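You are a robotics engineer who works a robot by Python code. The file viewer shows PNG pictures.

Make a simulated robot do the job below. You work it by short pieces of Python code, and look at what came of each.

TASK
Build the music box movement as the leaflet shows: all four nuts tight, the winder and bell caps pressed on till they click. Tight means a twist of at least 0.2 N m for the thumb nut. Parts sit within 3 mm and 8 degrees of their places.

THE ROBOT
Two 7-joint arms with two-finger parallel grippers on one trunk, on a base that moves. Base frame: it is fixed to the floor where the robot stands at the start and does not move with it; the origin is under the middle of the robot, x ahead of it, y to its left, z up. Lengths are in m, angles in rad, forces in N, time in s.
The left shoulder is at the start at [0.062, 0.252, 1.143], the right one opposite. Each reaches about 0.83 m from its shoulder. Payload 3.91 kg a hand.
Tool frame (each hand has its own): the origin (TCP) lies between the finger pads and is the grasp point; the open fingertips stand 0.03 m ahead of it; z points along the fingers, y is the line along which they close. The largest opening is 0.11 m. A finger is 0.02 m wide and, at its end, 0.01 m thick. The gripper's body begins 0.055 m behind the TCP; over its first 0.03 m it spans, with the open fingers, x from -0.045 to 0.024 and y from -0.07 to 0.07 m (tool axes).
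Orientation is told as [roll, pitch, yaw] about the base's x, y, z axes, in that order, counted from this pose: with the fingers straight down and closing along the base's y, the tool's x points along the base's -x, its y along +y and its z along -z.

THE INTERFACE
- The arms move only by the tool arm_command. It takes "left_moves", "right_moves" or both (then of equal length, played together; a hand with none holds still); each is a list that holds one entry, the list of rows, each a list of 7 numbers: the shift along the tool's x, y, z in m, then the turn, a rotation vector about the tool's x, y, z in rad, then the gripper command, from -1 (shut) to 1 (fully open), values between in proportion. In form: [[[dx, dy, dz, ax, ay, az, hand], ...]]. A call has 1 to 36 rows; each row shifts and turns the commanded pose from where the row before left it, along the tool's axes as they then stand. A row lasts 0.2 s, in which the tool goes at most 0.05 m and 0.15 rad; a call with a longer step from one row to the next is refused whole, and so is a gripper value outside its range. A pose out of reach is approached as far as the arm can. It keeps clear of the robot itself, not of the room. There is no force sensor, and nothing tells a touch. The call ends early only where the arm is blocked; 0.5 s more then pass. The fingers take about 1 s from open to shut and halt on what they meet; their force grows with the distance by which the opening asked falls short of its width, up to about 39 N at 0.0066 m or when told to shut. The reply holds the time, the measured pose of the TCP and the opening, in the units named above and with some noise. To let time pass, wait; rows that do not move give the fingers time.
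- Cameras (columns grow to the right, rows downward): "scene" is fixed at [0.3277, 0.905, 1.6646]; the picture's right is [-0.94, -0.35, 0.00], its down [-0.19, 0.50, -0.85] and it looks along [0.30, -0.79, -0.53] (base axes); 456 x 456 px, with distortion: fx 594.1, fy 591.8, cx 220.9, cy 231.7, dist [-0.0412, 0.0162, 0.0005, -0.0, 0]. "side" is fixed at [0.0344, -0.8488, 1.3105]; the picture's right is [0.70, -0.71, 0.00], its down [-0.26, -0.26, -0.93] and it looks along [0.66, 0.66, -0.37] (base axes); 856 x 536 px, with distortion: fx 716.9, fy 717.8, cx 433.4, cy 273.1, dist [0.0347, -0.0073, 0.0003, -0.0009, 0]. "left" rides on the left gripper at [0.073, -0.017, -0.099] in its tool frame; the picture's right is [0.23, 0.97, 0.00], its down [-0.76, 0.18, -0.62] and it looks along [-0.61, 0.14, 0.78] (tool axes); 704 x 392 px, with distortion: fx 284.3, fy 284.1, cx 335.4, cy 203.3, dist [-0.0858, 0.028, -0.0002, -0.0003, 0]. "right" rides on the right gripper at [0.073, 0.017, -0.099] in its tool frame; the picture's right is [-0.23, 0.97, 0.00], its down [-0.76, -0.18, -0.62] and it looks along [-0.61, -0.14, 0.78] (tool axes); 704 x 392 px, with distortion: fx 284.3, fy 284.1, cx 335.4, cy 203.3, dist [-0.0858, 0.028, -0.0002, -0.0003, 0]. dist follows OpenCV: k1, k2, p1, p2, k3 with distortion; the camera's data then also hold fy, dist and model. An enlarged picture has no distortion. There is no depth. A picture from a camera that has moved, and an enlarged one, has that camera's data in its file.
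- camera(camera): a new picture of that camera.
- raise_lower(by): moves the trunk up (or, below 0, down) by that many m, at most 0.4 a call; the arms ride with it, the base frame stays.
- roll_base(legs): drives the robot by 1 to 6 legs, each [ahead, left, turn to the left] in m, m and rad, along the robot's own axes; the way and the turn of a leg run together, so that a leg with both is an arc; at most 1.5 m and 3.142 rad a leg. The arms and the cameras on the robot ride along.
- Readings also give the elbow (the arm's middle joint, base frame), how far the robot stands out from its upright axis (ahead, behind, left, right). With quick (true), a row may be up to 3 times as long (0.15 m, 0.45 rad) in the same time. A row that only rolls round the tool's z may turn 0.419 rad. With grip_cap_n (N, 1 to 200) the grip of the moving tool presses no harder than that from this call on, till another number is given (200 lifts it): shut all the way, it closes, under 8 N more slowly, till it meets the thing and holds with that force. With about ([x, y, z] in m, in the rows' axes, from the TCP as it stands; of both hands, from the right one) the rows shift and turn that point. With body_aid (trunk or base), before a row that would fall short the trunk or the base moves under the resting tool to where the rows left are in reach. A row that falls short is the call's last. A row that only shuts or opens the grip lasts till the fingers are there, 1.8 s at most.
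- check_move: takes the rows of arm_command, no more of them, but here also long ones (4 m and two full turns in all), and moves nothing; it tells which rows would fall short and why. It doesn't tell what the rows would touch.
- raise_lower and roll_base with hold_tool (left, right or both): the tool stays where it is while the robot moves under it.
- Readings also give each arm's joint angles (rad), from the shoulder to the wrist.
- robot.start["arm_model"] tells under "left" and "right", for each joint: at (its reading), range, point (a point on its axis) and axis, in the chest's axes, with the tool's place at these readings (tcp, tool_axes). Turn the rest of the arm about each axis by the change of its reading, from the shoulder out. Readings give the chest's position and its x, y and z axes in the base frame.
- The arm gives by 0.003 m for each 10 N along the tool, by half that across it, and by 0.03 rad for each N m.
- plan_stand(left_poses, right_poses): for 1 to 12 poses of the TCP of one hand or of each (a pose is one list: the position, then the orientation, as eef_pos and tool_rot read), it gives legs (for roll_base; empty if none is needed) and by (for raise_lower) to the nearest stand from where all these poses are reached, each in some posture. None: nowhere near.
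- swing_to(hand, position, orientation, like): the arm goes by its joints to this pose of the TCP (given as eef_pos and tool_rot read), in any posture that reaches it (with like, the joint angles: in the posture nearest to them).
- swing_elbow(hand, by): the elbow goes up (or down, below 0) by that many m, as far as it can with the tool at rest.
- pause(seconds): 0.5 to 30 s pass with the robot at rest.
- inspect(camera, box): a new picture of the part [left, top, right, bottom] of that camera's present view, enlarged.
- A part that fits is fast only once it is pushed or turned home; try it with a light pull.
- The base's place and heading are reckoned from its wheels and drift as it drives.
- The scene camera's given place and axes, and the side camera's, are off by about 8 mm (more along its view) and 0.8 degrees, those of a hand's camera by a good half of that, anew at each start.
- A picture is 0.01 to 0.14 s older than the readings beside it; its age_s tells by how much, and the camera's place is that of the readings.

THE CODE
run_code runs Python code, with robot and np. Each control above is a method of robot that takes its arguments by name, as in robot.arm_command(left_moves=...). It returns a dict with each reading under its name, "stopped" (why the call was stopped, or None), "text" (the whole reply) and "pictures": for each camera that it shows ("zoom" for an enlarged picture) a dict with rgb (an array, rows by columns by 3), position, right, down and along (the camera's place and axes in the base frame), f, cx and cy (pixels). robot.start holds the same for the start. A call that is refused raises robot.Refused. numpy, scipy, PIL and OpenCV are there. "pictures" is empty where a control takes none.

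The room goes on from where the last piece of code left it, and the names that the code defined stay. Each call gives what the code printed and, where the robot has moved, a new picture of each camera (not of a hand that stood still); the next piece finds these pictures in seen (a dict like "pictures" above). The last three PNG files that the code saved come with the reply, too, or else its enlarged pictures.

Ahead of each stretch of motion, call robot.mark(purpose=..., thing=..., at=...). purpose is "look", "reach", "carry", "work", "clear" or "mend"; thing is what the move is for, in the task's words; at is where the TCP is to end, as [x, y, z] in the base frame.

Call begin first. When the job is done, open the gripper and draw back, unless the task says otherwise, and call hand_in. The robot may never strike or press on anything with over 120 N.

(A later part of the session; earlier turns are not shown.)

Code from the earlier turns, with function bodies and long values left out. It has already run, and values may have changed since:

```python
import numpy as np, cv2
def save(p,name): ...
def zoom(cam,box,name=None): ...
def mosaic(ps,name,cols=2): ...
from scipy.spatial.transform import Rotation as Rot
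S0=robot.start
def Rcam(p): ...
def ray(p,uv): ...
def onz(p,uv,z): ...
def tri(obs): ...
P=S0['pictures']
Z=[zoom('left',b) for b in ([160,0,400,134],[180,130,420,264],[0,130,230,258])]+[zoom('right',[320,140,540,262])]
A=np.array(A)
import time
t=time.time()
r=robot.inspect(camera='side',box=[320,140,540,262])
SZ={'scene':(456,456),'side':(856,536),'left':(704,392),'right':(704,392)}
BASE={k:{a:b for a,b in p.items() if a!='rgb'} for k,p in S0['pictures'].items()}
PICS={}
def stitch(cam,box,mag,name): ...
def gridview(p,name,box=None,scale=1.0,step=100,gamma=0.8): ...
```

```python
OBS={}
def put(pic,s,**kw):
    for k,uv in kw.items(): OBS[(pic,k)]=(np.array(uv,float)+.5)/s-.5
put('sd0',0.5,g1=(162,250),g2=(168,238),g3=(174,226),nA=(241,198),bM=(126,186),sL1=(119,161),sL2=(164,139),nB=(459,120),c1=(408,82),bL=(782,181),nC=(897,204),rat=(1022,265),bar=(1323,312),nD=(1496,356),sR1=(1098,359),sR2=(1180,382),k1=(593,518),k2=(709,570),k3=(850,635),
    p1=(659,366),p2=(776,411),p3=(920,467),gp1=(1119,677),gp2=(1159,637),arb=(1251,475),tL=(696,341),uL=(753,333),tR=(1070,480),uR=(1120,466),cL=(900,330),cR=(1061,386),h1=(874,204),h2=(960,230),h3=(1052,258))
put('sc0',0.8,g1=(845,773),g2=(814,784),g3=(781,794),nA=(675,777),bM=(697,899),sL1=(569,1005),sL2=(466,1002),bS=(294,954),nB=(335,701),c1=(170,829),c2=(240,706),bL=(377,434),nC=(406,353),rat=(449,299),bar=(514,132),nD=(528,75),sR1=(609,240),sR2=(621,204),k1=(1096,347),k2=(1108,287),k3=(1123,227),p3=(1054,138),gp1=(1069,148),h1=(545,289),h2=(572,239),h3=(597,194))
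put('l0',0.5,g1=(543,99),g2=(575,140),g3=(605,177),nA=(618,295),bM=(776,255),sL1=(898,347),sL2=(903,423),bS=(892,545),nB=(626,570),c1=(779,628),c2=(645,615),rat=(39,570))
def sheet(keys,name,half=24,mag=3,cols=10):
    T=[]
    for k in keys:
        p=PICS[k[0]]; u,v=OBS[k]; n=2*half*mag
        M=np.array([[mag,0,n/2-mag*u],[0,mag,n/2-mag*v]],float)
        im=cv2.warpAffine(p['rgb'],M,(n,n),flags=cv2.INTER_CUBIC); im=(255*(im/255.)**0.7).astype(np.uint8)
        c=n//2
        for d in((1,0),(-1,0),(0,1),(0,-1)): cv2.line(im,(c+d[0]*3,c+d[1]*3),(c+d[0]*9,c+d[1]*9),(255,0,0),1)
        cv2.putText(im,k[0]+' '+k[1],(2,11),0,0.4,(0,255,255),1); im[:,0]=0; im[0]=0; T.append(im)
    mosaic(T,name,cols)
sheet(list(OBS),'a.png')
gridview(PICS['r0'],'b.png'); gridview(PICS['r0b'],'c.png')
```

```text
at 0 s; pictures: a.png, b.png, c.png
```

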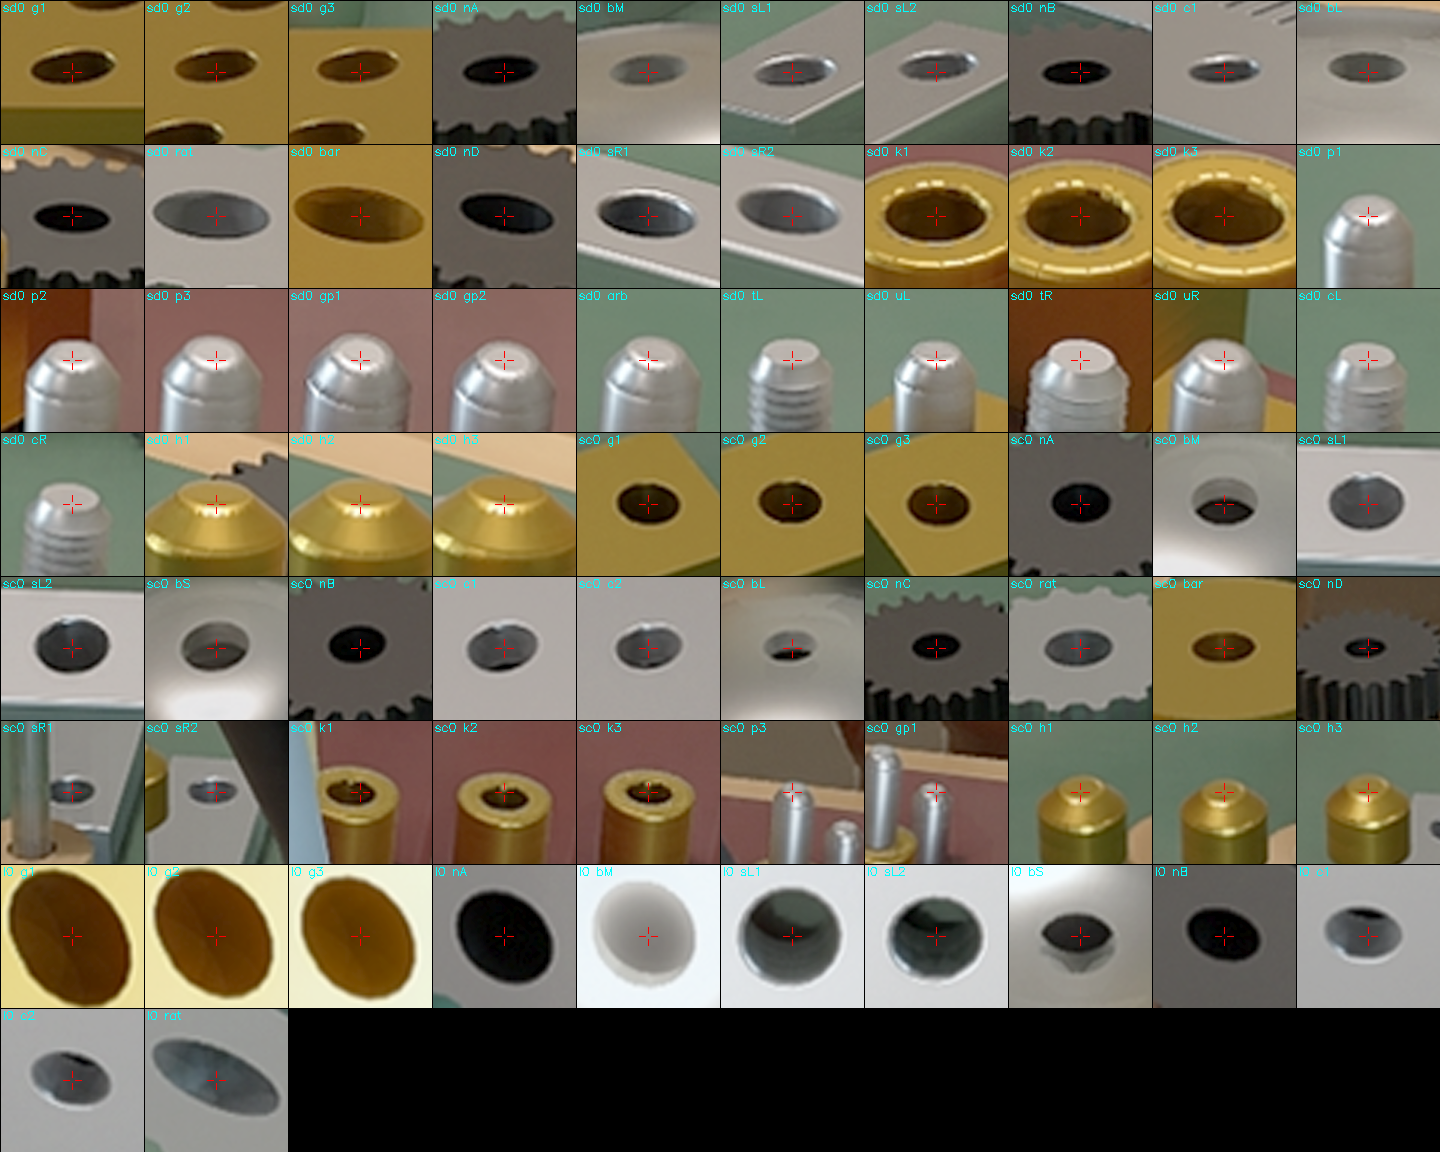

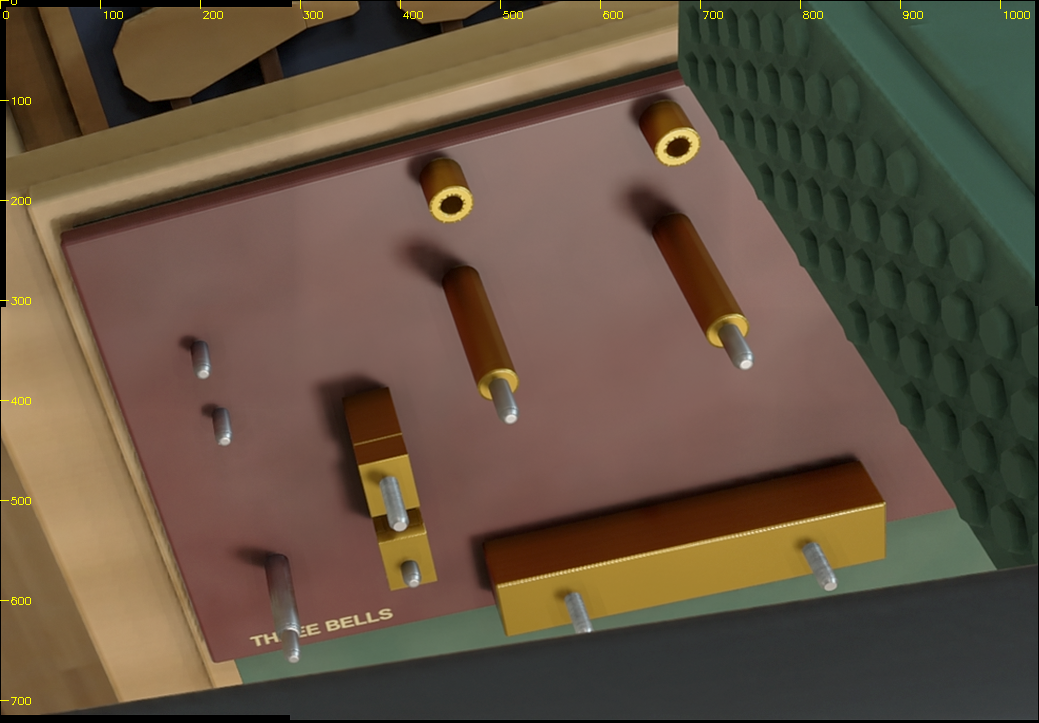

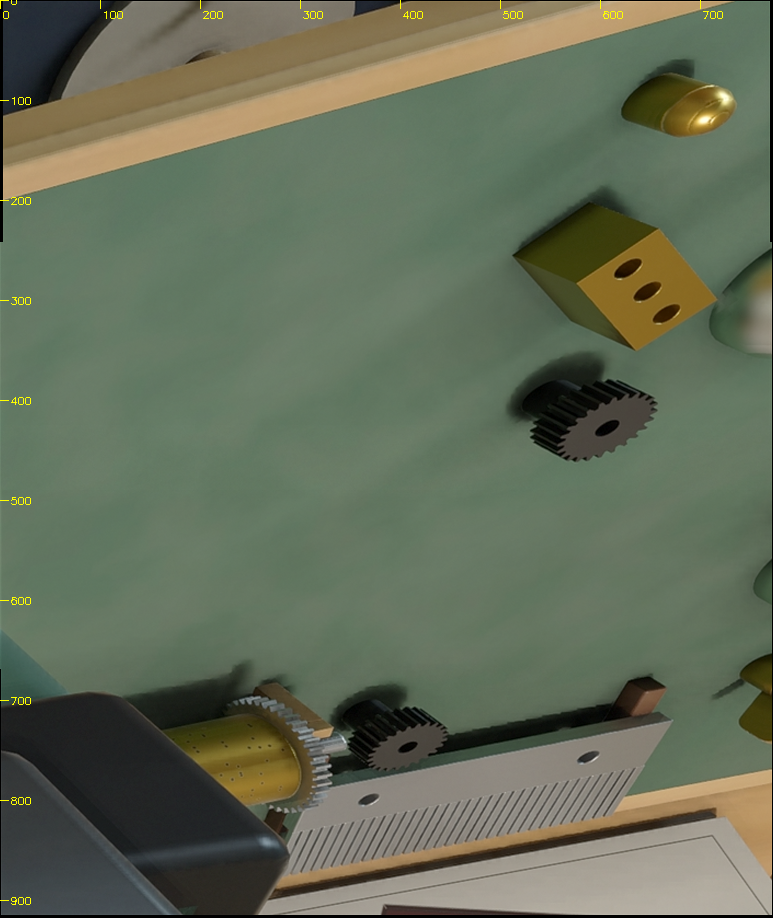

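```python
def adj(pic,mag=3,**kw):
    for k,d in kw.items(): OBS[(pic,k)]=OBS[(pic,k)]+np.array(d,float)/mag
adj('sd0',g1=(0,-5),g2=(0,-6),g3=(-2,-5),nA=(-4,-1),bM=(0,-1),sL1=(2,-3),sL2=(2,-6),nB=(-4,0),c1=(0,-2),bL=(0,-4),nC=(0,2),rat=(-5,-1),bar=(-1,-1),nD=(3,-2),sR1=(-1,-2),sR2=(-3,-6),k1=(0,-2),k2=(-2,1),k3=(4,-2),
 p1=(1,-9),p2=(2,-9),p3=(-1,-12),gp1=(-1,-13),gp2=(1,-7),arb=(2,-12),tL=(1,-8),uL=(0,-7),tR=(0,-6),uR=(-2,-8),cL=(0,-6),cR=(-1,-8),h1=(-1,-11),h2=(2,-10),h3=(0,-12))
adj('sc0',g2=(-2,-2),g3=(2,1),nA=(1,-1),bM=(0,-3),sL1=(-2,-3),sL2=(0,-3),bS=(-1,-2),nB=(-3,-4),c1=(-2,-1),c2=(1,-2),bL=(-1,-2),nC=(0,-1),rat=(-2,0),bar=(-1,-1),nD=(-3,0),sR1=(0,-2),sR2=(-3,-2),k1=(-9,0),k2=(1,5),k3=(0,-1),p3=(1,-4),gp1=(-3,-3),h1=(0,-6),h2=(0,-3),h3=(0,-6))
adj('l0',g1=(-3,1),g2=(-3,-4),g3=(-2,1),nA=(0,1),bM=(-4,-2),sL1=(-2,1),sL2=(-1,2),bS=(0,7),nB=(-1,-2),c1=(-5,-2),c2=(-2,-1),rat=(0,-3))
put('r0',1,k3=(451,203.5),k2=(677.5,146),p3=(511,417),p2=(746,364),gp1=(203.5,373.5),gp2=(224.5,440),arb=(293.5,657.5),tR=(399.5,525),uR=(413,581),cL=(829.5,584.5))
put('r0b',1,g1=(628,269),g2=(647.5,291.5),g3=(666.5,313.5),nA=(607,428),nB=(407.5,746),c1=(588,757),c2=(369,799))
from scipy.optimize import least_squares
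CAL={k:np.zeros(6) for k in SZ}   # t (camera axes), w
PT={}
def campose(p,cal=None):
    c=(CAL if cal is None else cal)[p['cam']]; R=Rcam(p); U,_,Vt=np.linalg.svd(R); R=U@Vt
    return np.array(p['position'])+R@c[:3], R@Rot.from_rotvec(c[3:]).as_matrix()
def proj(p,X,cal=None):
    o,R=campose(p,cal); Y=(np.array(X,float)-o)@R
    return Y[...,:2]/Y[...,2:3]*p['f']+np.array([p['cx'],p['cy']])
def ray(p,uv):
    o,R=campose(p); uv=np.array(uv,float).reshape(-1,2)
    d=np.c_[(uv-[p['cx'],p['cy']])/p['f'],np.ones(len(uv))]@R.T
    return d/np.linalg.norm(d,axis=1,keepdims=True)
def onz(p,uv,z):
    if isinstance(p,str): p=PICS[p]
    d=ray(p,uv); o=campose(p)[0]; return np.squeeze(o+d*((z-o[2])/d[:,2:3]))
def tri(obs):
    A=np.zeros((3,3));b=np.zeros(3); obs=[(PICS[p] if isinstance(p,str) else p,uv) for p,uv in obs]
    for p,uv in obs:
        d=ray(p,uv)[0];M=np.eye(3)-np.outer(d,d);A+=M;b+=M@campose(p)[0]
    X=np.linalg.solve(A,b)
    return X,[round(float(1000*np.linalg.norm(np.cross(X-campose(p)[0],ray(p,uv)[0]))),2) for p,uv in obs]
SAMEZ=[['nA','nB','nC','nD'],['sL1','sL2','sR1','sR2'],['g1','g2','g3'],['c1','c2'],['k1','k2','k3'],['p1','p2','p3'],['h1','h2','h3'],['gp1','gp2'],['tL','tR'],['uL','uR'],['cL','cR']]
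EXTRA=[]
def bundle(verbose=True):
    names=sorted({k[1] for k in OBS}); cams=list(SZ)
    cnt={n:[k for k in OBS if k[1]==n] for n in names}
    for n in names:
        if n not in PT: PT[n]=tri([(k[0],OBS[k]) for k in cnt[n]])[0] if len(cnt[n])>1 else onz(cnt[n][0][0],OBS[cnt[n][0]],0.88)
    x0=np.r_[np.concatenate([CAL[c] for c in cams]),np.concatenate([PT[n] for n in names])]
    pics=sorted({k[0] for k in OBS}); idx={n:i for i,n in enumerate(names)}
    G={pn:([k for k in OBS if k[0]==pn]) for pn in pics}
    def res(x,det=False):
        cal={c:x[6*i:6*i+6] for i,c in enumerate(cams)}; X=x[24:].reshape(-1,3); r=[]; D={}
        for pn in pics:
            ks=G[pn]; e=proj(PICS[pn],X[[idx[k[1]] for k in ks]],cal)-np.array([OBS[k] for k in ks]); r.append(e.ravel()/PICS[pn].get('sig',0.8))
            if det: D.update(zip(ks,e))
        if det: return D
        for c in cams:
            s=(0.006,0.01) if c in('scene','side') else (0.003,0.005)
            r.append(cal[c]/np.repeat(s,3))
        for g in SAMEZ:
            z=np.array([X[idx[n],2] for n in g if n in idx])
            if len(z): r.append((z-z.mean())/0.0002)
        r.append((X[:,2]-0.87)/0.5)
        for fn in EXTRA: r.append(np.ravel(fn(cal,{n:X[idx[n]] for n in names})))
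        return np.concatenate(r)
    s=least_squares(res,x0,x_scale=0.001,loss='soft_l1',f_scale=2.0)
    for i,c in enumerate(cams): CAL[c]=s.x[6*i:6*i+6]
    for n in names: PT[n]=s.x[24:].reshape(-1,3)[idx[n]]
    sd=np.sqrt(np.diag(np.linalg.inv(s.jac.T@s.jac)))
    D=res(s.x,True)
    for i,c in enumerate(cams): print(c,(CAL[c]*1000).round(1),(sd[6*i:6*i+6]*1000).round(1))
    for pn in pics: print(pn,'rms',round(float(np.sqrt(np.mean([D[k]**2 for k in G[pn]]))),2),[(k[1],D[k].round(1).tolist()) for k in G[pn] if np.abs(D[k]).max()>2.5])
    if verbose:
        for n in names: print(n,PT[n],(sd[24:].reshape(-1,3)[idx[n]]*1000).round(1),len(cnt[n]))
bundle()
```

```text
scene [ 3.6 -3.8 -1.9 11.7  0.4 13.6] [3.9 2.9 4.6 1.2 2.6 2.2]
side [-6.  -3.6 -2.4 -1.5  3.9  3.5] [3.1 2.6 3.4 1.7 2.7 1.3]
left [-2.7  0.5  6.6  1.1  4.8 -0.4] [2.4 2.1 2.9 2.7 2.2 2.2]
right [ 0.9 -0.9 -2.3 10.6  9.6 -2.4] [2.4 2.2 2.5 1.9 2.3 2.2]
l0 rms 0.1 []
r0 rms 0.31 []
r0b rms 0.2 []
sc0 rms 0.19 []
sd0 rms 0.15 []
arb [ 0.6939 -0.5085  0.8938] [3.2 2.7 3. ] 2
bL [ 0.8505 -0.1354  0.8566] [3.4 2.5 3.2] 2
bM [0.5962 0.1156 0.8565] [2.8 2.4 3.1] 3
bS [0.7343 0.1967 0.8569] [3.2 2.7 3.2] 2
bar [ 0.8979 -0.4318  0.8626] [3.6 2.8 3.1] 2
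c1 [0.8172 0.1445 0.8508] [3.4 2.7 3.2] 4
c2 [0.8246 0.0652 0.8508] [3.4 2.6 3.2] 3
cL [ 0.7052 -0.3309  0.8878] [3.2 2.4 3.1] 2
cR [ 0.7117 -0.4105  0.8878] [3.4 2.6 3.1] 1
g1 [0.561  0.0274 0.8585] [2.7 2.3 3. ] 4
g2 [0.5715 0.0381 0.8584] [2.7 2.3 3.1] 4
g3 [0.5821 0.0487 0.8584] [2.7 2.3 3.1] 4
gp1 [ 0.5903 -0.5203  0.8619] [2.9 2.6 3. ] 3
gp2 [ 0.62   -0.5179  0.862 ] [3.  2.6 3. ] 2
h1 [ 0.8008 -0.2387  0.8905] [3.2 2.5 3. ] 2
h2 [ 0.8052 -0.2884  0.8905] [3.3 2.5 3. ] 2
h3 [ 0.8098 -0.3379  0.8904] [3.3 2.6 3. ] 2
k1 [ 0.5314 -0.3174  0.8635] [2.6 2.2 3. ] 2
k2 [ 0.5361 -0.3751  0.8636] [2.7 2.3 3. ] 3
k3 [ 0.5415 -0.4397  0.8635] [2.7 2.4 3. ] 3
nA [0.6273 0.0533 0.8585] [2.8 2.4 3.1] 4
nB [0.783  0.0564 0.8586] [3.2 2.5 3.1] 4
nC [ 0.8649 -0.2037  0.8586] [3.4 2.6 3.1] 2
nD [ 0.9198 -0.5067  0.8586] [3.8 3.  3.1] 2
p1 [ 0.5721 -0.3139  0.9143] [2.8 2.3 2.9] 1
p2 [ 0.5771 -0.3714  0.9143] [2.8 2.3 2.9] 2
p3 [ 0.5825 -0.436   0.9143] [2.8 2.4 2.9] 3
rat [ 0.8739 -0.2782  0.8447] [3.5 2.6 3.2] 3
sL1 [0.6283 0.1748 0.8448] [2.9 2.6 3.1] 3
sL2 [0.6663 0.1864 0.8447] [3.  2.6 3.1] 3
sR1 [ 0.8138 -0.3645  0.8447] [3.4 2.6 3.1] 2
sR2 [ 0.8215 -0.4035  0.8447] [3.4 2.7 3.1] 2
tL [ 0.6159 -0.2927  0.9017] [2.9 2.4 3. ] 1
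tR [ 0.6309 -0.4691  0.9017] [3.  2.5 3. ] 2
uL [ 0.6555 -0.2893  0.8897] [3.1 2.4 3. ] 1
uR [ 0.6705 -0.4658  0.8897] [3.1 2.6 3. ] 2
at 0 s; pictures: none, as the robot has not moved
```

```python
def ps(left=None,right=None):
    kw={}
    if left: kw['left_poses']=left
    if right: kw['right_poses']=right
    r=robot.plan_stand(**kw); print(r['text'].replace('\n',' | '))
Rr=[[0.92,-0.507,0.88,0,0,0],[0.865,-0.2,0.88,0,0,0],[0.78,-0.08,0.89,0,0,1.6],[0.54,-0.32,0.91,0,0,0],[0.54,-0.44,0.91,0,0,0],[0.69,-0.51,0.92,0,0,0],[0.85,-0.135,0.87,0,0,0]]
ps(right=Rr)
ps(right=Rr+[[0.82,0.1,0.87,0,0,0],[0.73,0.2,0.87,0,0,0],[0.79,0.21,0.87,0,0,0],[0.53,0.05,0.87,0,0,0]])
Ll=[[0.82,0.1,0.87,0,0,0],[0.73,0.2,0.87,0,0,0],[0.79,0.21,0.87,0,0,0],[0.53,0.05,0.87,0,0,0],[0.71,-0.37,0.9,0,0,0],[0.69,-0.51,0.92,0,0,0]]
ps(left=Ll); ps(left=Ll,right=Rr)
ps(right=[[0.78,-0.08,0.89,0,0,1.6]]);ps(right=[[0.92,-0.507,0.88,0,0,0]]);ps(right=[[0.79,0.21,0.87,0,0,0]])
for k in ('a','b'): pass
p=zoom('side',[0,0,856,536]); 
for uv in[(135,312),(590,529),(735,362),(813,315)]: print(onz(dict(p,cam='side'),uv,0.838))
```

```text
legs: [[0.15, -0.3, 0.0], [0.0, 0.0, 1.047]] | by: -0.3
legs: None | by: None
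legs: [[0.225, -0.375, 0.0], [0.0, 0.0, -0.262]] | by: -0.1
legs: None | by: None
legs: [[0.15, 0.075, 0.0], [0.0, 0.0, 0.262]] | by: 0.0
legs: [[0.225, -0.375, 0.0], [0.0, 0.0, 0.524]] | by: -0.1
legs: [[0.15, 0.15, 0.0], [0.0, 0.0, 0.524]] | by: -0.1
[0.4418 0.2219 0.838 ]
[ 0.5237 -0.5676  0.838 ]
[ 0.9427 -0.5271  0.838 ]
[ 1.1781 -0.5498  0.838 ]
at 0 s; pictures: scene, side, 110_zoom.png
```

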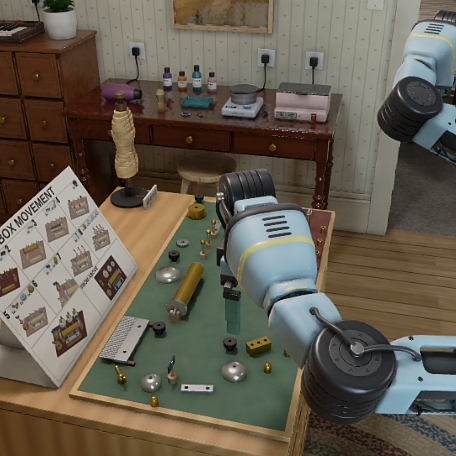

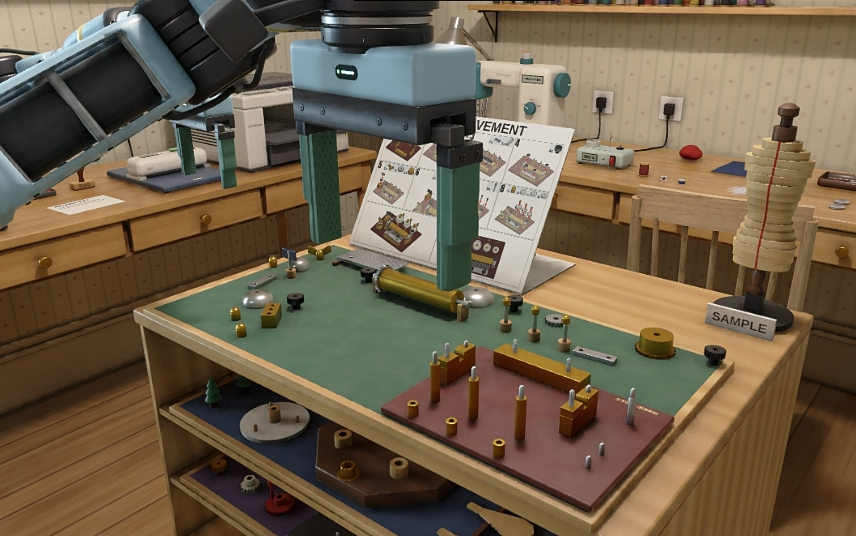

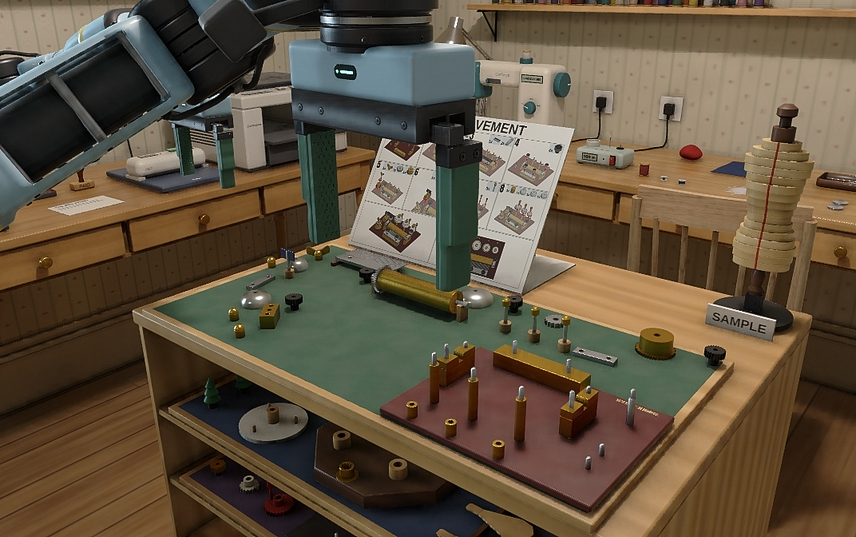

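```python
AM=S0['arm_model']
RT0=np.diag([-1.,1,-1])
def Rtool(rpy): return Rot.from_euler('xyz',rpy).as_matrix()@RT0
def rpy_of(R): return Rot.from_matrix(R@RT0).as_euler('xyz')
def fk(h,q,full=False):
    m=AM[h]; R=np.eye(3); t=np.zeros(3); ax=[];pt=[]
    for i in range(7):
        a=np.array(m['axis'][i]); a=a/np.linalg.norm(a); p=np.array(m['point'][i])
        ax.append(R@a); pt.append(R@p+t)
        Ri=Rot.from_rotvec(a*(q[i]-m['at'][i])).as_matrix()
        t=t+R@(p-Ri@p); R=R@Ri
    P_=R@np.array(m['tcp'])+t; Rt=R@np.array(m['tool_axes']).T
    return (P_,Rt,np.array(ax),np.array(pt)) if full else (P_,Rt)
for h in('left','right'):
    m=AM[h]; pt=np.array(m['point']); print(h,[round(float(np.linalg.norm(pt[i+1]-pt[i])),4) for i in range(6)],np.linalg.norm(pt[5]-m['tcp']))
    q=np.array(m['at'])
    for q4 in (0.035,0.2,0.4,0.6,0.8):
        q[3]=q4; _,_,_,pp=fk(h,q,True); print(q4,round(float(np.linalg.norm(pp[5]-pp[1])),4),end='; ')
    print()
print(fk('left',np.zeros(7),True))
p0=np.array(S0['left_eef_pos'])
for x in (0.66,0.68,0.70,0.72,0.75,0.78,0.81,0.85,0.9):
    d=RT0.T@(np.array([x,0.252,0.88])-p0)
    r=robot.check_move(left_moves=[[list(d)+[0,0,0,1]]]); print(x,r['text'].replace('\n',' | '))
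```

```text
left [0.07, 0.0999, 0.2348, 0.1027, 0.2089, 0.0551] 0.19007053953729913
0.035 0.641; 0.2 0.6428; 0.4 0.6392; 0.6 0.6292; 0.8 0.6129; 
right [0.07, 0.0999, 0.2348, 0.1028, 0.2089, 0.055] 0.19002499835547954
0.035 0.641; 0.2 0.6428; 0.4 0.6392; 0.6 0.6292; 0.8 0.6129; 
(array([ 0.0199,  0.2519, -0.8301]), array([[-1.    ,  0.    , -0.    ],
       [ 0.0001,  1.    , -0.0001],
       [ 0.    , -0.0001, -1.    ]]), array([[ 0.    , -1.    ,  0.    ],
       [ 1.    ,  0.    ,  0.0001],
       [ 0.    ,  0.0001,  1.    ],
       [-0.    , -1.    , -0.    ],
       [ 0.0001,  0.    ,  1.    ],
       [-0.0001, -1.    ,  0.0001],
       [ 0.    ,  0.0001,  1.    ]]), array([[ 0.02  ,  0.182 ,  0.    ],
       [ 0.02  ,  0.252 ,  0.    ],
       [ 0.02  ,  0.252 , -0.0999],
       [ 0.05  ,  0.2519, -0.3328],
       [ 0.02  ,  0.252 , -0.4311],
       [ 0.02  ,  0.252 , -0.64  ],
       [ 0.02  ,  0.252 , -0.6951]]))
0.66 every row is in reach
0.68 every row is in reach
0.7 every row is in reach
0.72 left hand would fall short: row 1 (row 1: the arm is stretched; short by 0.03 m and 0.0 rad; the last pose is in reach with the trunk moved by -0.1 m; with body_aid the robot looks for a place from which the rows are in reach)
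0.75 left hand would fall short: row 1 (row 1: the arm is stretched; short by 0.07 m and 0.0 rad; no clear posture reaches the last pose from here; it does with the base 0.1 m ahead and 0.0 to the left; with body_aid the robot looks for a place from which the rows are in reach)
0.78 left hand would fall short: row 1 (row 1: the arm is stretched; short by 0.104 m and 0.0 rad; no clear posture reaches the last pose from here; it does with the base 0.1 m ahead and 0.0 to the left and the trunk moved by -0.15; with body_aid the robot looks for a place from which the rows are in reach)
0.81 left hand would fall short: row 1 (row 1: the arm is stretched; short by 0.14 m and 0.0 rad; no clear posture reaches the last pose from here; it does with the base 0.2 m ahead and 0.0 to the left; with body_aid the robot looks for a place from which the rows are in reach)
0.85 left hand would fall short: row 1 (row 1: the arm is stretched; short by 0.181 m and 0.0 rad; no clear posture reaches the last pose from here; it does with the base 0.2 m ahead and 0.0 to the left; with body_aid the robot looks for a place from which the rows are in reach)
0.9 left hand would fall short: row 1 (row 1: the arm is stretched; short by 0.232 m and 0.0 rad; no clear posture reaches the last pose from here; it does with the base 0.3 m ahead and 0.0 to the left; with body_aid the robot looks for a place from which the rows are in reach)
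at 0 s; pictures: scene, side
```

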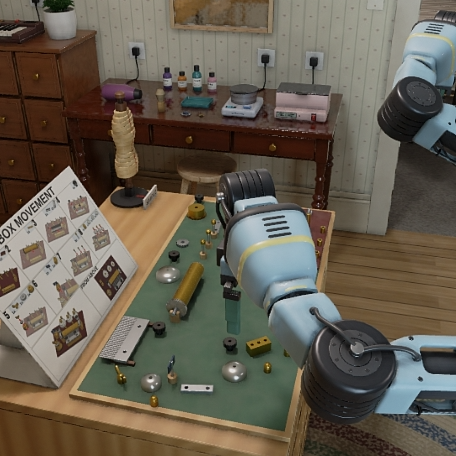

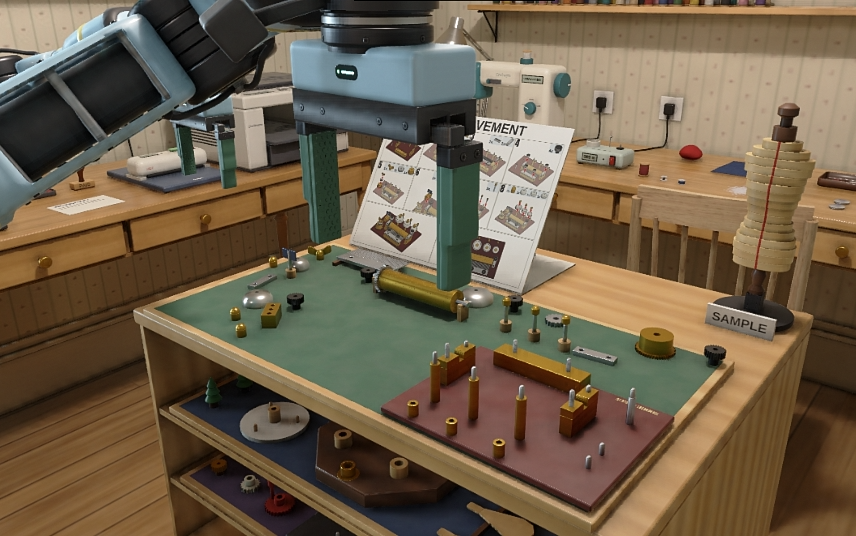

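```python
RNG=np.array(AM['right']['range'])
def Rz(a): return Rot.from_euler('z',a).as_matrix()
CH0=(np.array(S0['chest position']),np.array(S0['chest axes']).T)
print(CH0[0]+CH0[1]@fk('right',S0['right_joint angles'])[0])
def ik(h,Pc,Rc,q0,elb=None,it=60):
    q=np.array(q0,float)
    for _ in range(it):
        p,R,ax,pt=fk(h,q,True)
        e=np.r_[Pc-p,0.3*Rot.from_matrix(Rc@R.T).as_rotvec()]
        J=np.r_[np.cross(ax,p-pt).T,0.3*ax.T]
        dq=J.T@np.linalg.solve(J@J.T+1e-4*np.eye(6),e)
        n=np.abs(dq).max(); dq*=min(1,0.4/max(n,1e-9))
        q=np.clip(q+dq,RNG[:,0]+0.03,RNG[:,1]-0.03)
        if np.linalg.norm(e)<2e-4: return q,True
    return q,False
def chest_at(b,dz=0): return np.array([b[0],b[1],dz])+Rz(b[2])@CH0[0], Rz(b[2])@CH0[1]
rng=np.random.default_rng(0)
def sols(X,yaw,ch,n=30):
    c,C=ch; out=[]
    for i in range(n):
        q,ok=ik('right',C.T@(np.array(X)-c),C.T@Rtool([0,0,yaw]),rng.uniform(RNG[:,0],RNG[:,1]))
        if ok:
            pt=fk('right',q,True)[3]@C.T+c; S,E,W=pt[1],pt[3],pt[5]
            d=(W-S)/np.linalg.norm(W-S); up=np.array([0,0,1.])-d*d[2]; up/=np.linalg.norm(up); rt=np.cross(d,up)
            out.append((round(np.degrees(np.arctan2((E-S)@rt,(E-S)@up))),q))
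    return sorted(out,key=lambda s:s[0])
T=dict(cyl=(0.775,-0.08,0.885),comb=(0.83,0.105,0.87),sL=(0.647,0.18,0.87),nA=(0.627,0.053,0.875),nD=(0.92,-0.507,0.875),wind=(0.79,0.21,0.875),tL=(0.616,-0.293,0.93),tR=(0.631,-0.469,0.93),arb=(0.694,-0.508,0.92),k1=(0.531,-0.317,0.91),p3=(0.58,-0.436,0.94))
ch=chest_at((0.167,-0.057,0.63)); print('shoulder',ch[0]+ch[1]@[0.02,-0.252,0])
for n,X in T.items():
    s=sols(X,1.0,ch,40); print(n,'q6>0:',[a for a,q in s if q[5]>0],' q6<0:',[a for a,q in s if q[5]<0], 'q4',s[0][1][3].round(2) if s else None)
```

```text
[ 0.3187 -0.5237  1.1798]
shoulder [ 0.3656 -0.2232  1.1425]
cyl q6>0: [58, 107]  q6<0: [-51, -51, 35, 58, 83, 83, 127] q4 1.83
comb q6>0: [-136, 65, 69, 74, 106, 159, 159]  q6<0: [-161, -39, -39, 50, 56, 96, 140, 140, 146] q4 1.12
sL q6>0: [33, 33, 94, 110, 128]  q6<0: [78, 84, 124, 129, 131, 135] q4 1.55
nA q6>0: [54, 58, 80, 82, 105, 107, 120, 125, 125, 125]  q6<0: [58, 59, 67, 70, 79, 114] q4 2.03
nD q6>0: [-162, -162, -162, -125, -110, -64, -59, -45, -7, 5, 34, 38, 49, 51, 55, 61]  q6<0: [-96, -57, -44, -16, 38, 51, 58, 64, 67, 72, 157] q4 0.62
wind q6>0: [-155, 95]  q6<0: [70, 95, 107, 156, 175] q4 0.82
tL q6>0: []  q6<0: [] q4 None
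tR q6>0: [-118, -67, -31, -31, 11, 22, 49, 111, 118]  q6<0: [-118, -118, -118, 7, 31, 33, 68, 110, 115, 118, 118] q4 2.13
arb q6>0: [-122, -117, -116, -98, -76, -49, -19, 26, 39, 57, 82, 86, 100, 122, 122]  q6<0: [-122, -122, -122, -9, 9, 86, 102, 119, 121, 122] q4 1.84
k1 q6>0: []  q6<0: [] q4 None
p3 q6>0: [-88, -34, 49, 115, 115]  q6<0: [-34, -34, 58, 59, 78, 100, 115, 115, 115, 115, 115, 115] q4 2.35
at 0 s; pictures: none, as the robot has not moved
```

```python
gridview(PICS['sd0'],'a.png',[1250,620,2650,1450],1.1,100)
gridview(PICS['sc0'],'b.png',[30,440,730,1330],1.3,100)
```

```text
at 0 s; pictures: a.png, b.png
```

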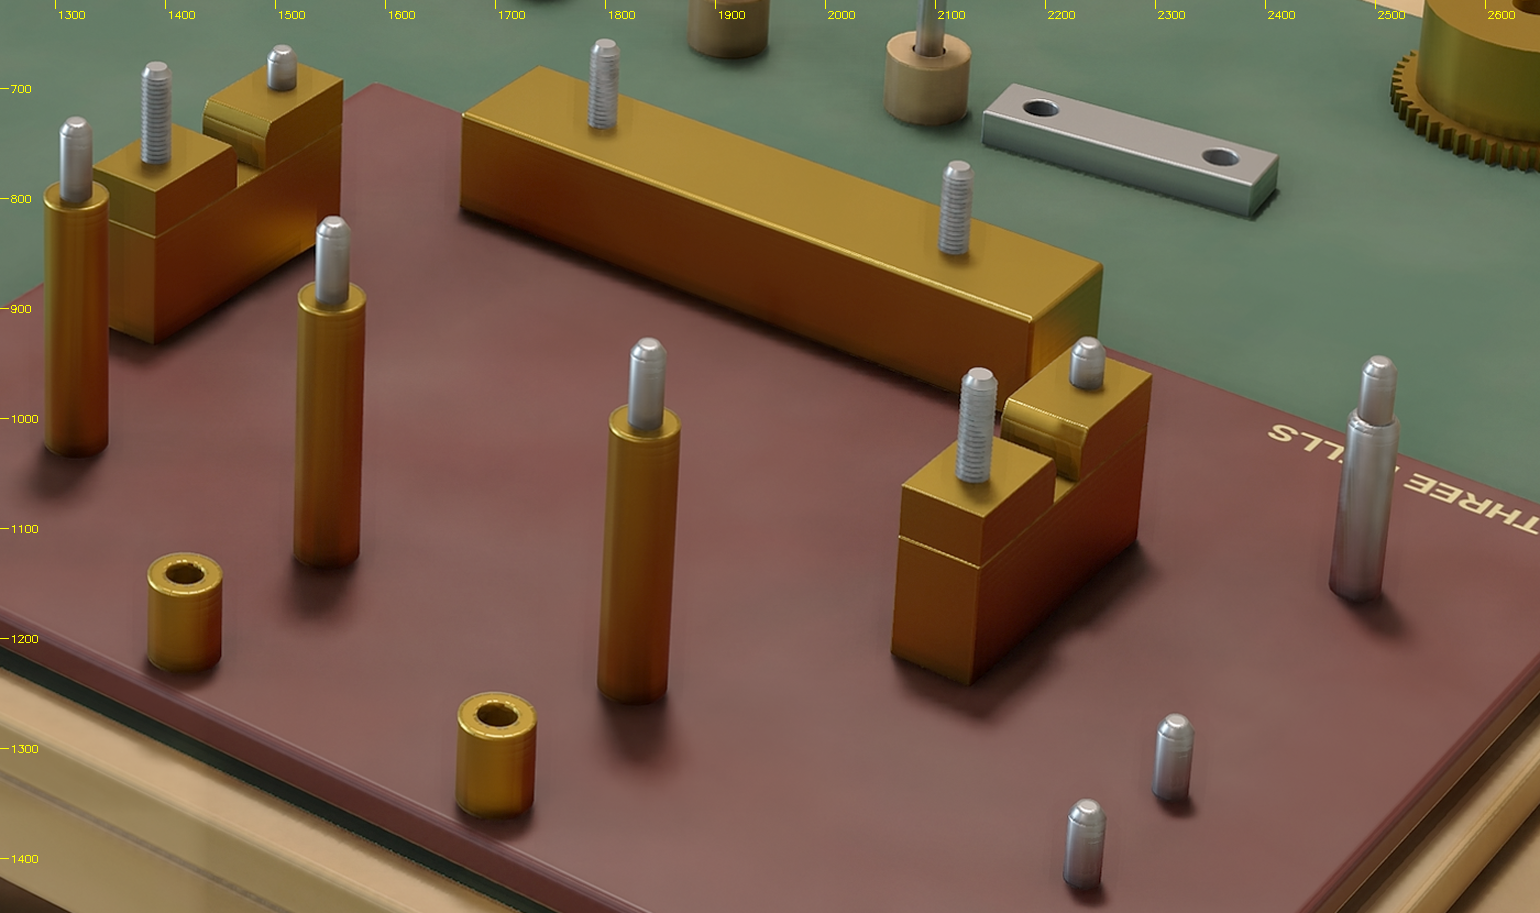

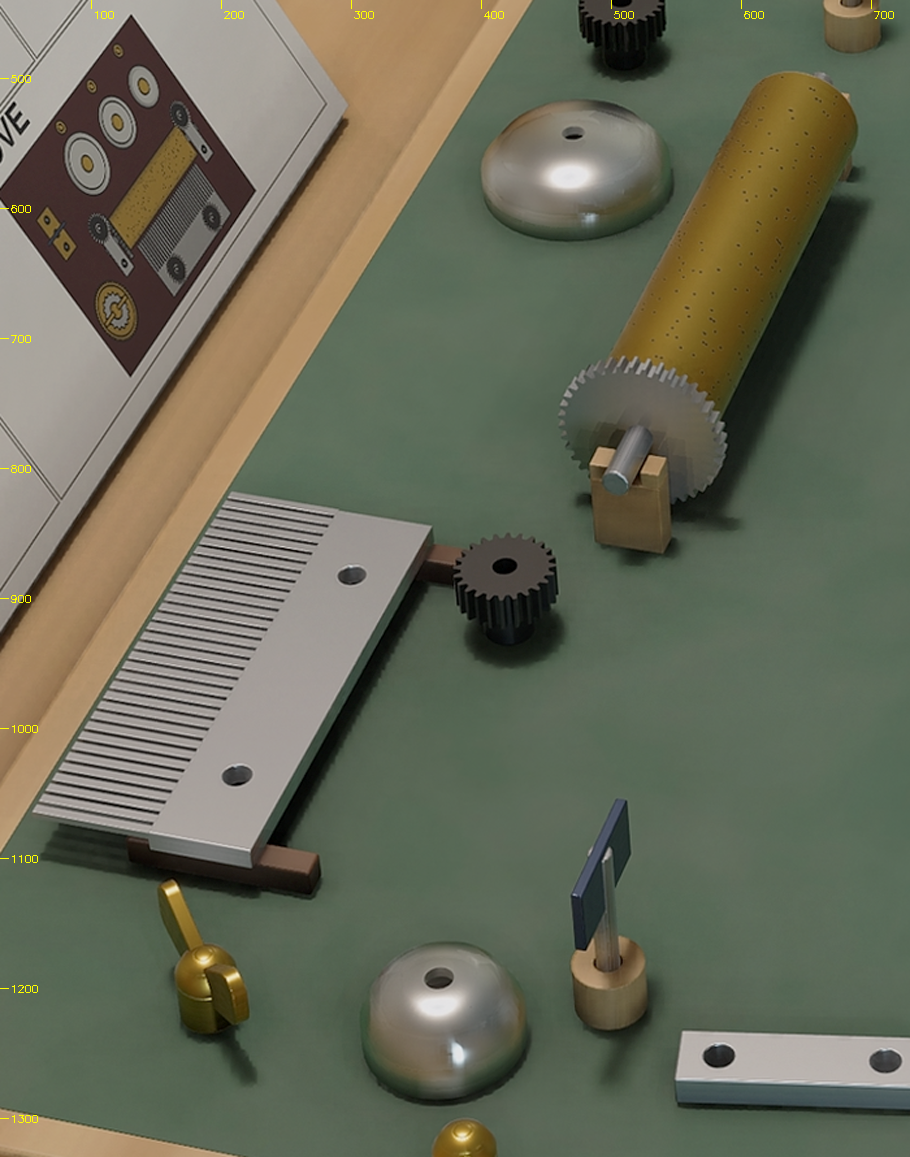

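```python
def zat(p,uv,xy):
    p=PICS[p] if isinstance(p,str) else p
    d=ray(p,uv)[0]; o=campose(p)[0]; t=(np.array(xy[:2])-o[:2])@d[:2]/(d[:2]@d[:2]); return round(float(o[2]+t*d[2]),4)
A_=lambda u,v:((u+.5)/1.1-.5+1250,(v+.5)/1.1-.5+620)
B_=lambda u,v:((u+.5)/1.3-.5+30,(v+.5)/1.3-.5+440)
def plate_frame():
    b=PT['tL']-PT['tR']; th=np.arctan2(-b[0],b[1]); o=(PT['tL']+PT['tR']+PT['uL']+PT['uR'])/4; o[2]=0
    return o,th
PO,PTH=plate_frame(); print(PO,np.degrees(PTH))
toP=lambda X:((np.array(X)-PO)@Rz(PTH)*1000).round(1)
for n in 'tL uL tR uR cL cR p1 p2 p3 k1 k2 k3 gp1 gp2 arb'.split(): print(n,toP(PT[n]),end='; ')
print()
print('block top',zat('sd0',A_(974,474),PT['tR']),zat('sd0',A_(1087,381),PT['uR']),'bar top',zat('sd0',A_(954,248),PT['cR']),zat('sd0',A_(602,122),PT['cL']))
print('plate top',zat('sd0',A_(632,688),PT['p3']),zat('sd0',A_(1082,879),PT['gp1']),zat('sd0',A_(1355,590),PT['arb']),'post shoulder',zat('sd0',A_(645,422),PT['p3']),'arb shoulder',zat('sd0',A_(1375,417),PT['arb']))
zb=zat('sd0',A_(974,474),PT['tR']); zc=zat('sd0',A_(954,248),PT['cR'])
for uv in[(902,485),(982,515),(1054,459),(1088,428),(1009,398),(1152,374)]: print('blk',toP(onz('sd0',A_(*uv),zb)))
c=onz('sd0',A_(982,515),zb); print('notch floor',zat('sd0',A_(978,567),c),'plate',zat('sd0',A_(971,685),c))
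for uv in[(463,114),(540,66),(1103,264),(1032,319)]: print('bar',toP(onz('sd0',A_(*uv),zc)))
zt=PT['c1'][2]
for uv in[(231,492),(33,813),(252,851),(432,526),(149,834),(335,511)]: print('comb',onz('sc0',B_(*uv),zt))
c=onz('sc0',B_(252,851),zt); print('comb bottom',zat('sc0',B_(252,866),c))
c=onz('sd0',A_(1253,184),PT['sR2'][2]); print('strap',c,'mat',zat('sd0',A_(1252,216),c),[onz('sd0',A_(*uv),PT['sR2'][2]) for uv in[(983,112),(1013,84),(1278,155)]])
L_=lambda u,v:((u+.5)*2-.5,(v+.5)*2-.5)
print('axle end',tri([('sc0',B_(616,481)),('l0',L_(552,543))]),tri([('sd0',L_(759,224)),('l0',L_(146,499))]))
gridview(PICS['sd0'],'a.png',[660,80,1700,600],1.5,100)
```

```text
[ 0.6432 -0.3792  0.    ] 4.861422490191113
tL [-19.9  88.5 901.7]; uL [ 19.9  88.6 889.7]; tR [-19.9 -88.5 901.7]; uR [ 19.8 -88.6 889.7]; cL [ 65.9  42.8 887.8]; cR [ 65.6 -37.  887.8]; p1 [-65.3  71.1 914.3]; p2 [-65.2  13.4 914.3]; p3 [-65.3 -51.4 914.3]; k1 [-106.2   71.1  863.5]; k2 [-106.4   13.2  863.6]; k3 [-106.4  -51.6  863.5]; gp1 [ -64.7 -136.1  861.9]; gp2 [ -34.9 -136.2  862. ]; arb [  39.6 -133.2  893.8]; 
block top 0.8819 0.8817 bar top 0.87 0.87
plate top 0.8468 0.8474 0.8474 post shoulder 0.8991 arb shoulder 0.8824
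blk [-30.5 -81.2 881.9]
blk [-30.1 -96.2 881.9]
blk [ -6.8 -97.  881.9]
blk [  5.8 -96.7 881.9]
blk [  5.9 -81.2 881.9]
blk [ 29.1 -96.7 881.9]
notch floor 0.8717 plate 0.8484
bar [ 51.1  66.3 870. ]
bar [ 78.3  66.3 870. ]
bar [ 78.2 -61.9 870. ]
bar [ 51.4 -61.6 870. ]
comb [0.8718 0.0451 0.8508]
comb [0.8591 0.1742 0.8508]
comb [0.8004 0.1678 0.8508]
comb [0.8131 0.0398 0.8508]
comb [0.8277 0.171  0.8508]
comb [0.841  0.0429 0.8508]
comb bottom 0.8458
strap [ 0.8159 -0.4146  0.8447] mat 0.8373 [array([ 0.8037, -0.3567,  0.8447]), array([ 0.819 , -0.354 ,  0.8447]), array([ 0.8305, -0.4117,  0.8447])]
axle end (array([0.7661, 0.0208, 0.8651]), [0.47, 0.47]) (array([ 0.7853, -0.1768,  0.8641]), [0.23, 0.23])
at 0 s; pictures: a.png
```

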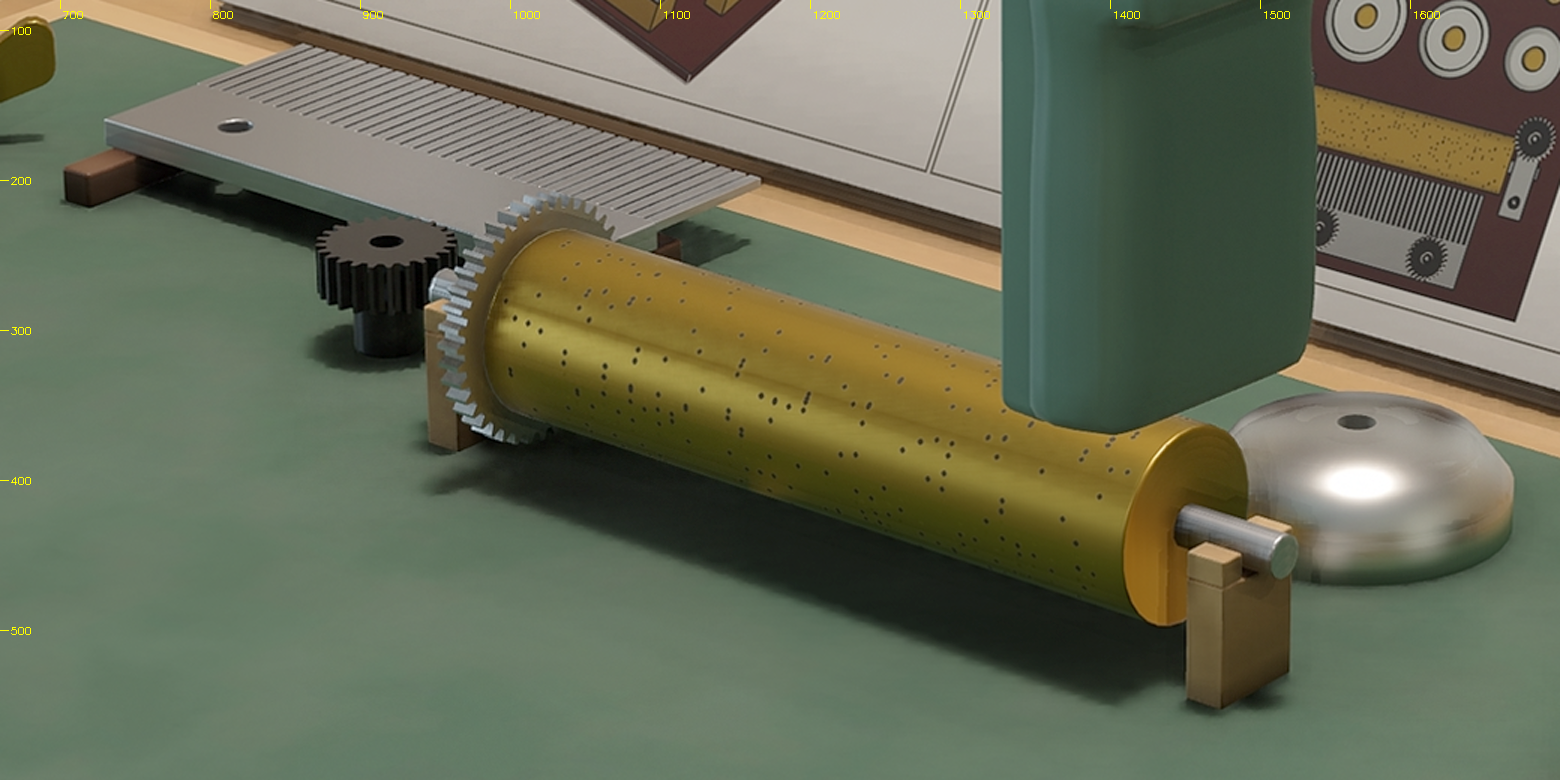

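```python
stitch('side',[285,110,490,300],4,'sdf')
stitch('right',[120,110,610,300],3,'rf')
def tcp_of(r,h='right'): return np.array(r[h+'_eef_pos']),Rtool(r[h+'_tool_rot'])
def draw(p,polys,col=(255,0,0),im=None):
    im=p['rgb'].copy() if im is None else im
    for L in polys:
        uv=proj(p,L); cv2.polylines(im,[(uv*16).round().astype(np.int32)],False,col,1,cv2.LINE_AA,4)
    return im
def fingers(P_,R,gap,th=0.01):
    out=[]
    for s in(-1,1):
        y0,y1=s*gap/2,s*(gap/2+th)
        for z in(0.03,0.0,-0.03): out.append(np.array([[-.01,y0,z],[.01,y0,z],[.01,y1,z],[-.01,y1,z],[-.01,y0,z]])@R.T+P_)
        for x in(-.01,.01): out.append(np.array([[x,y0,0.03],[x,y0,-0.05]])@R.T+P_)
    return out
P_,R=tcp_of(S0); F=fingers(P_,R,0.11)
gridview(dict(rgb=draw(PICS['sdf'],F)),'a.png',scale=1.2); gridview(dict(rgb=draw(PICS['rf'],F)),'b.png')
```

```text
at 0 s; pictures: a.png, b.png
```

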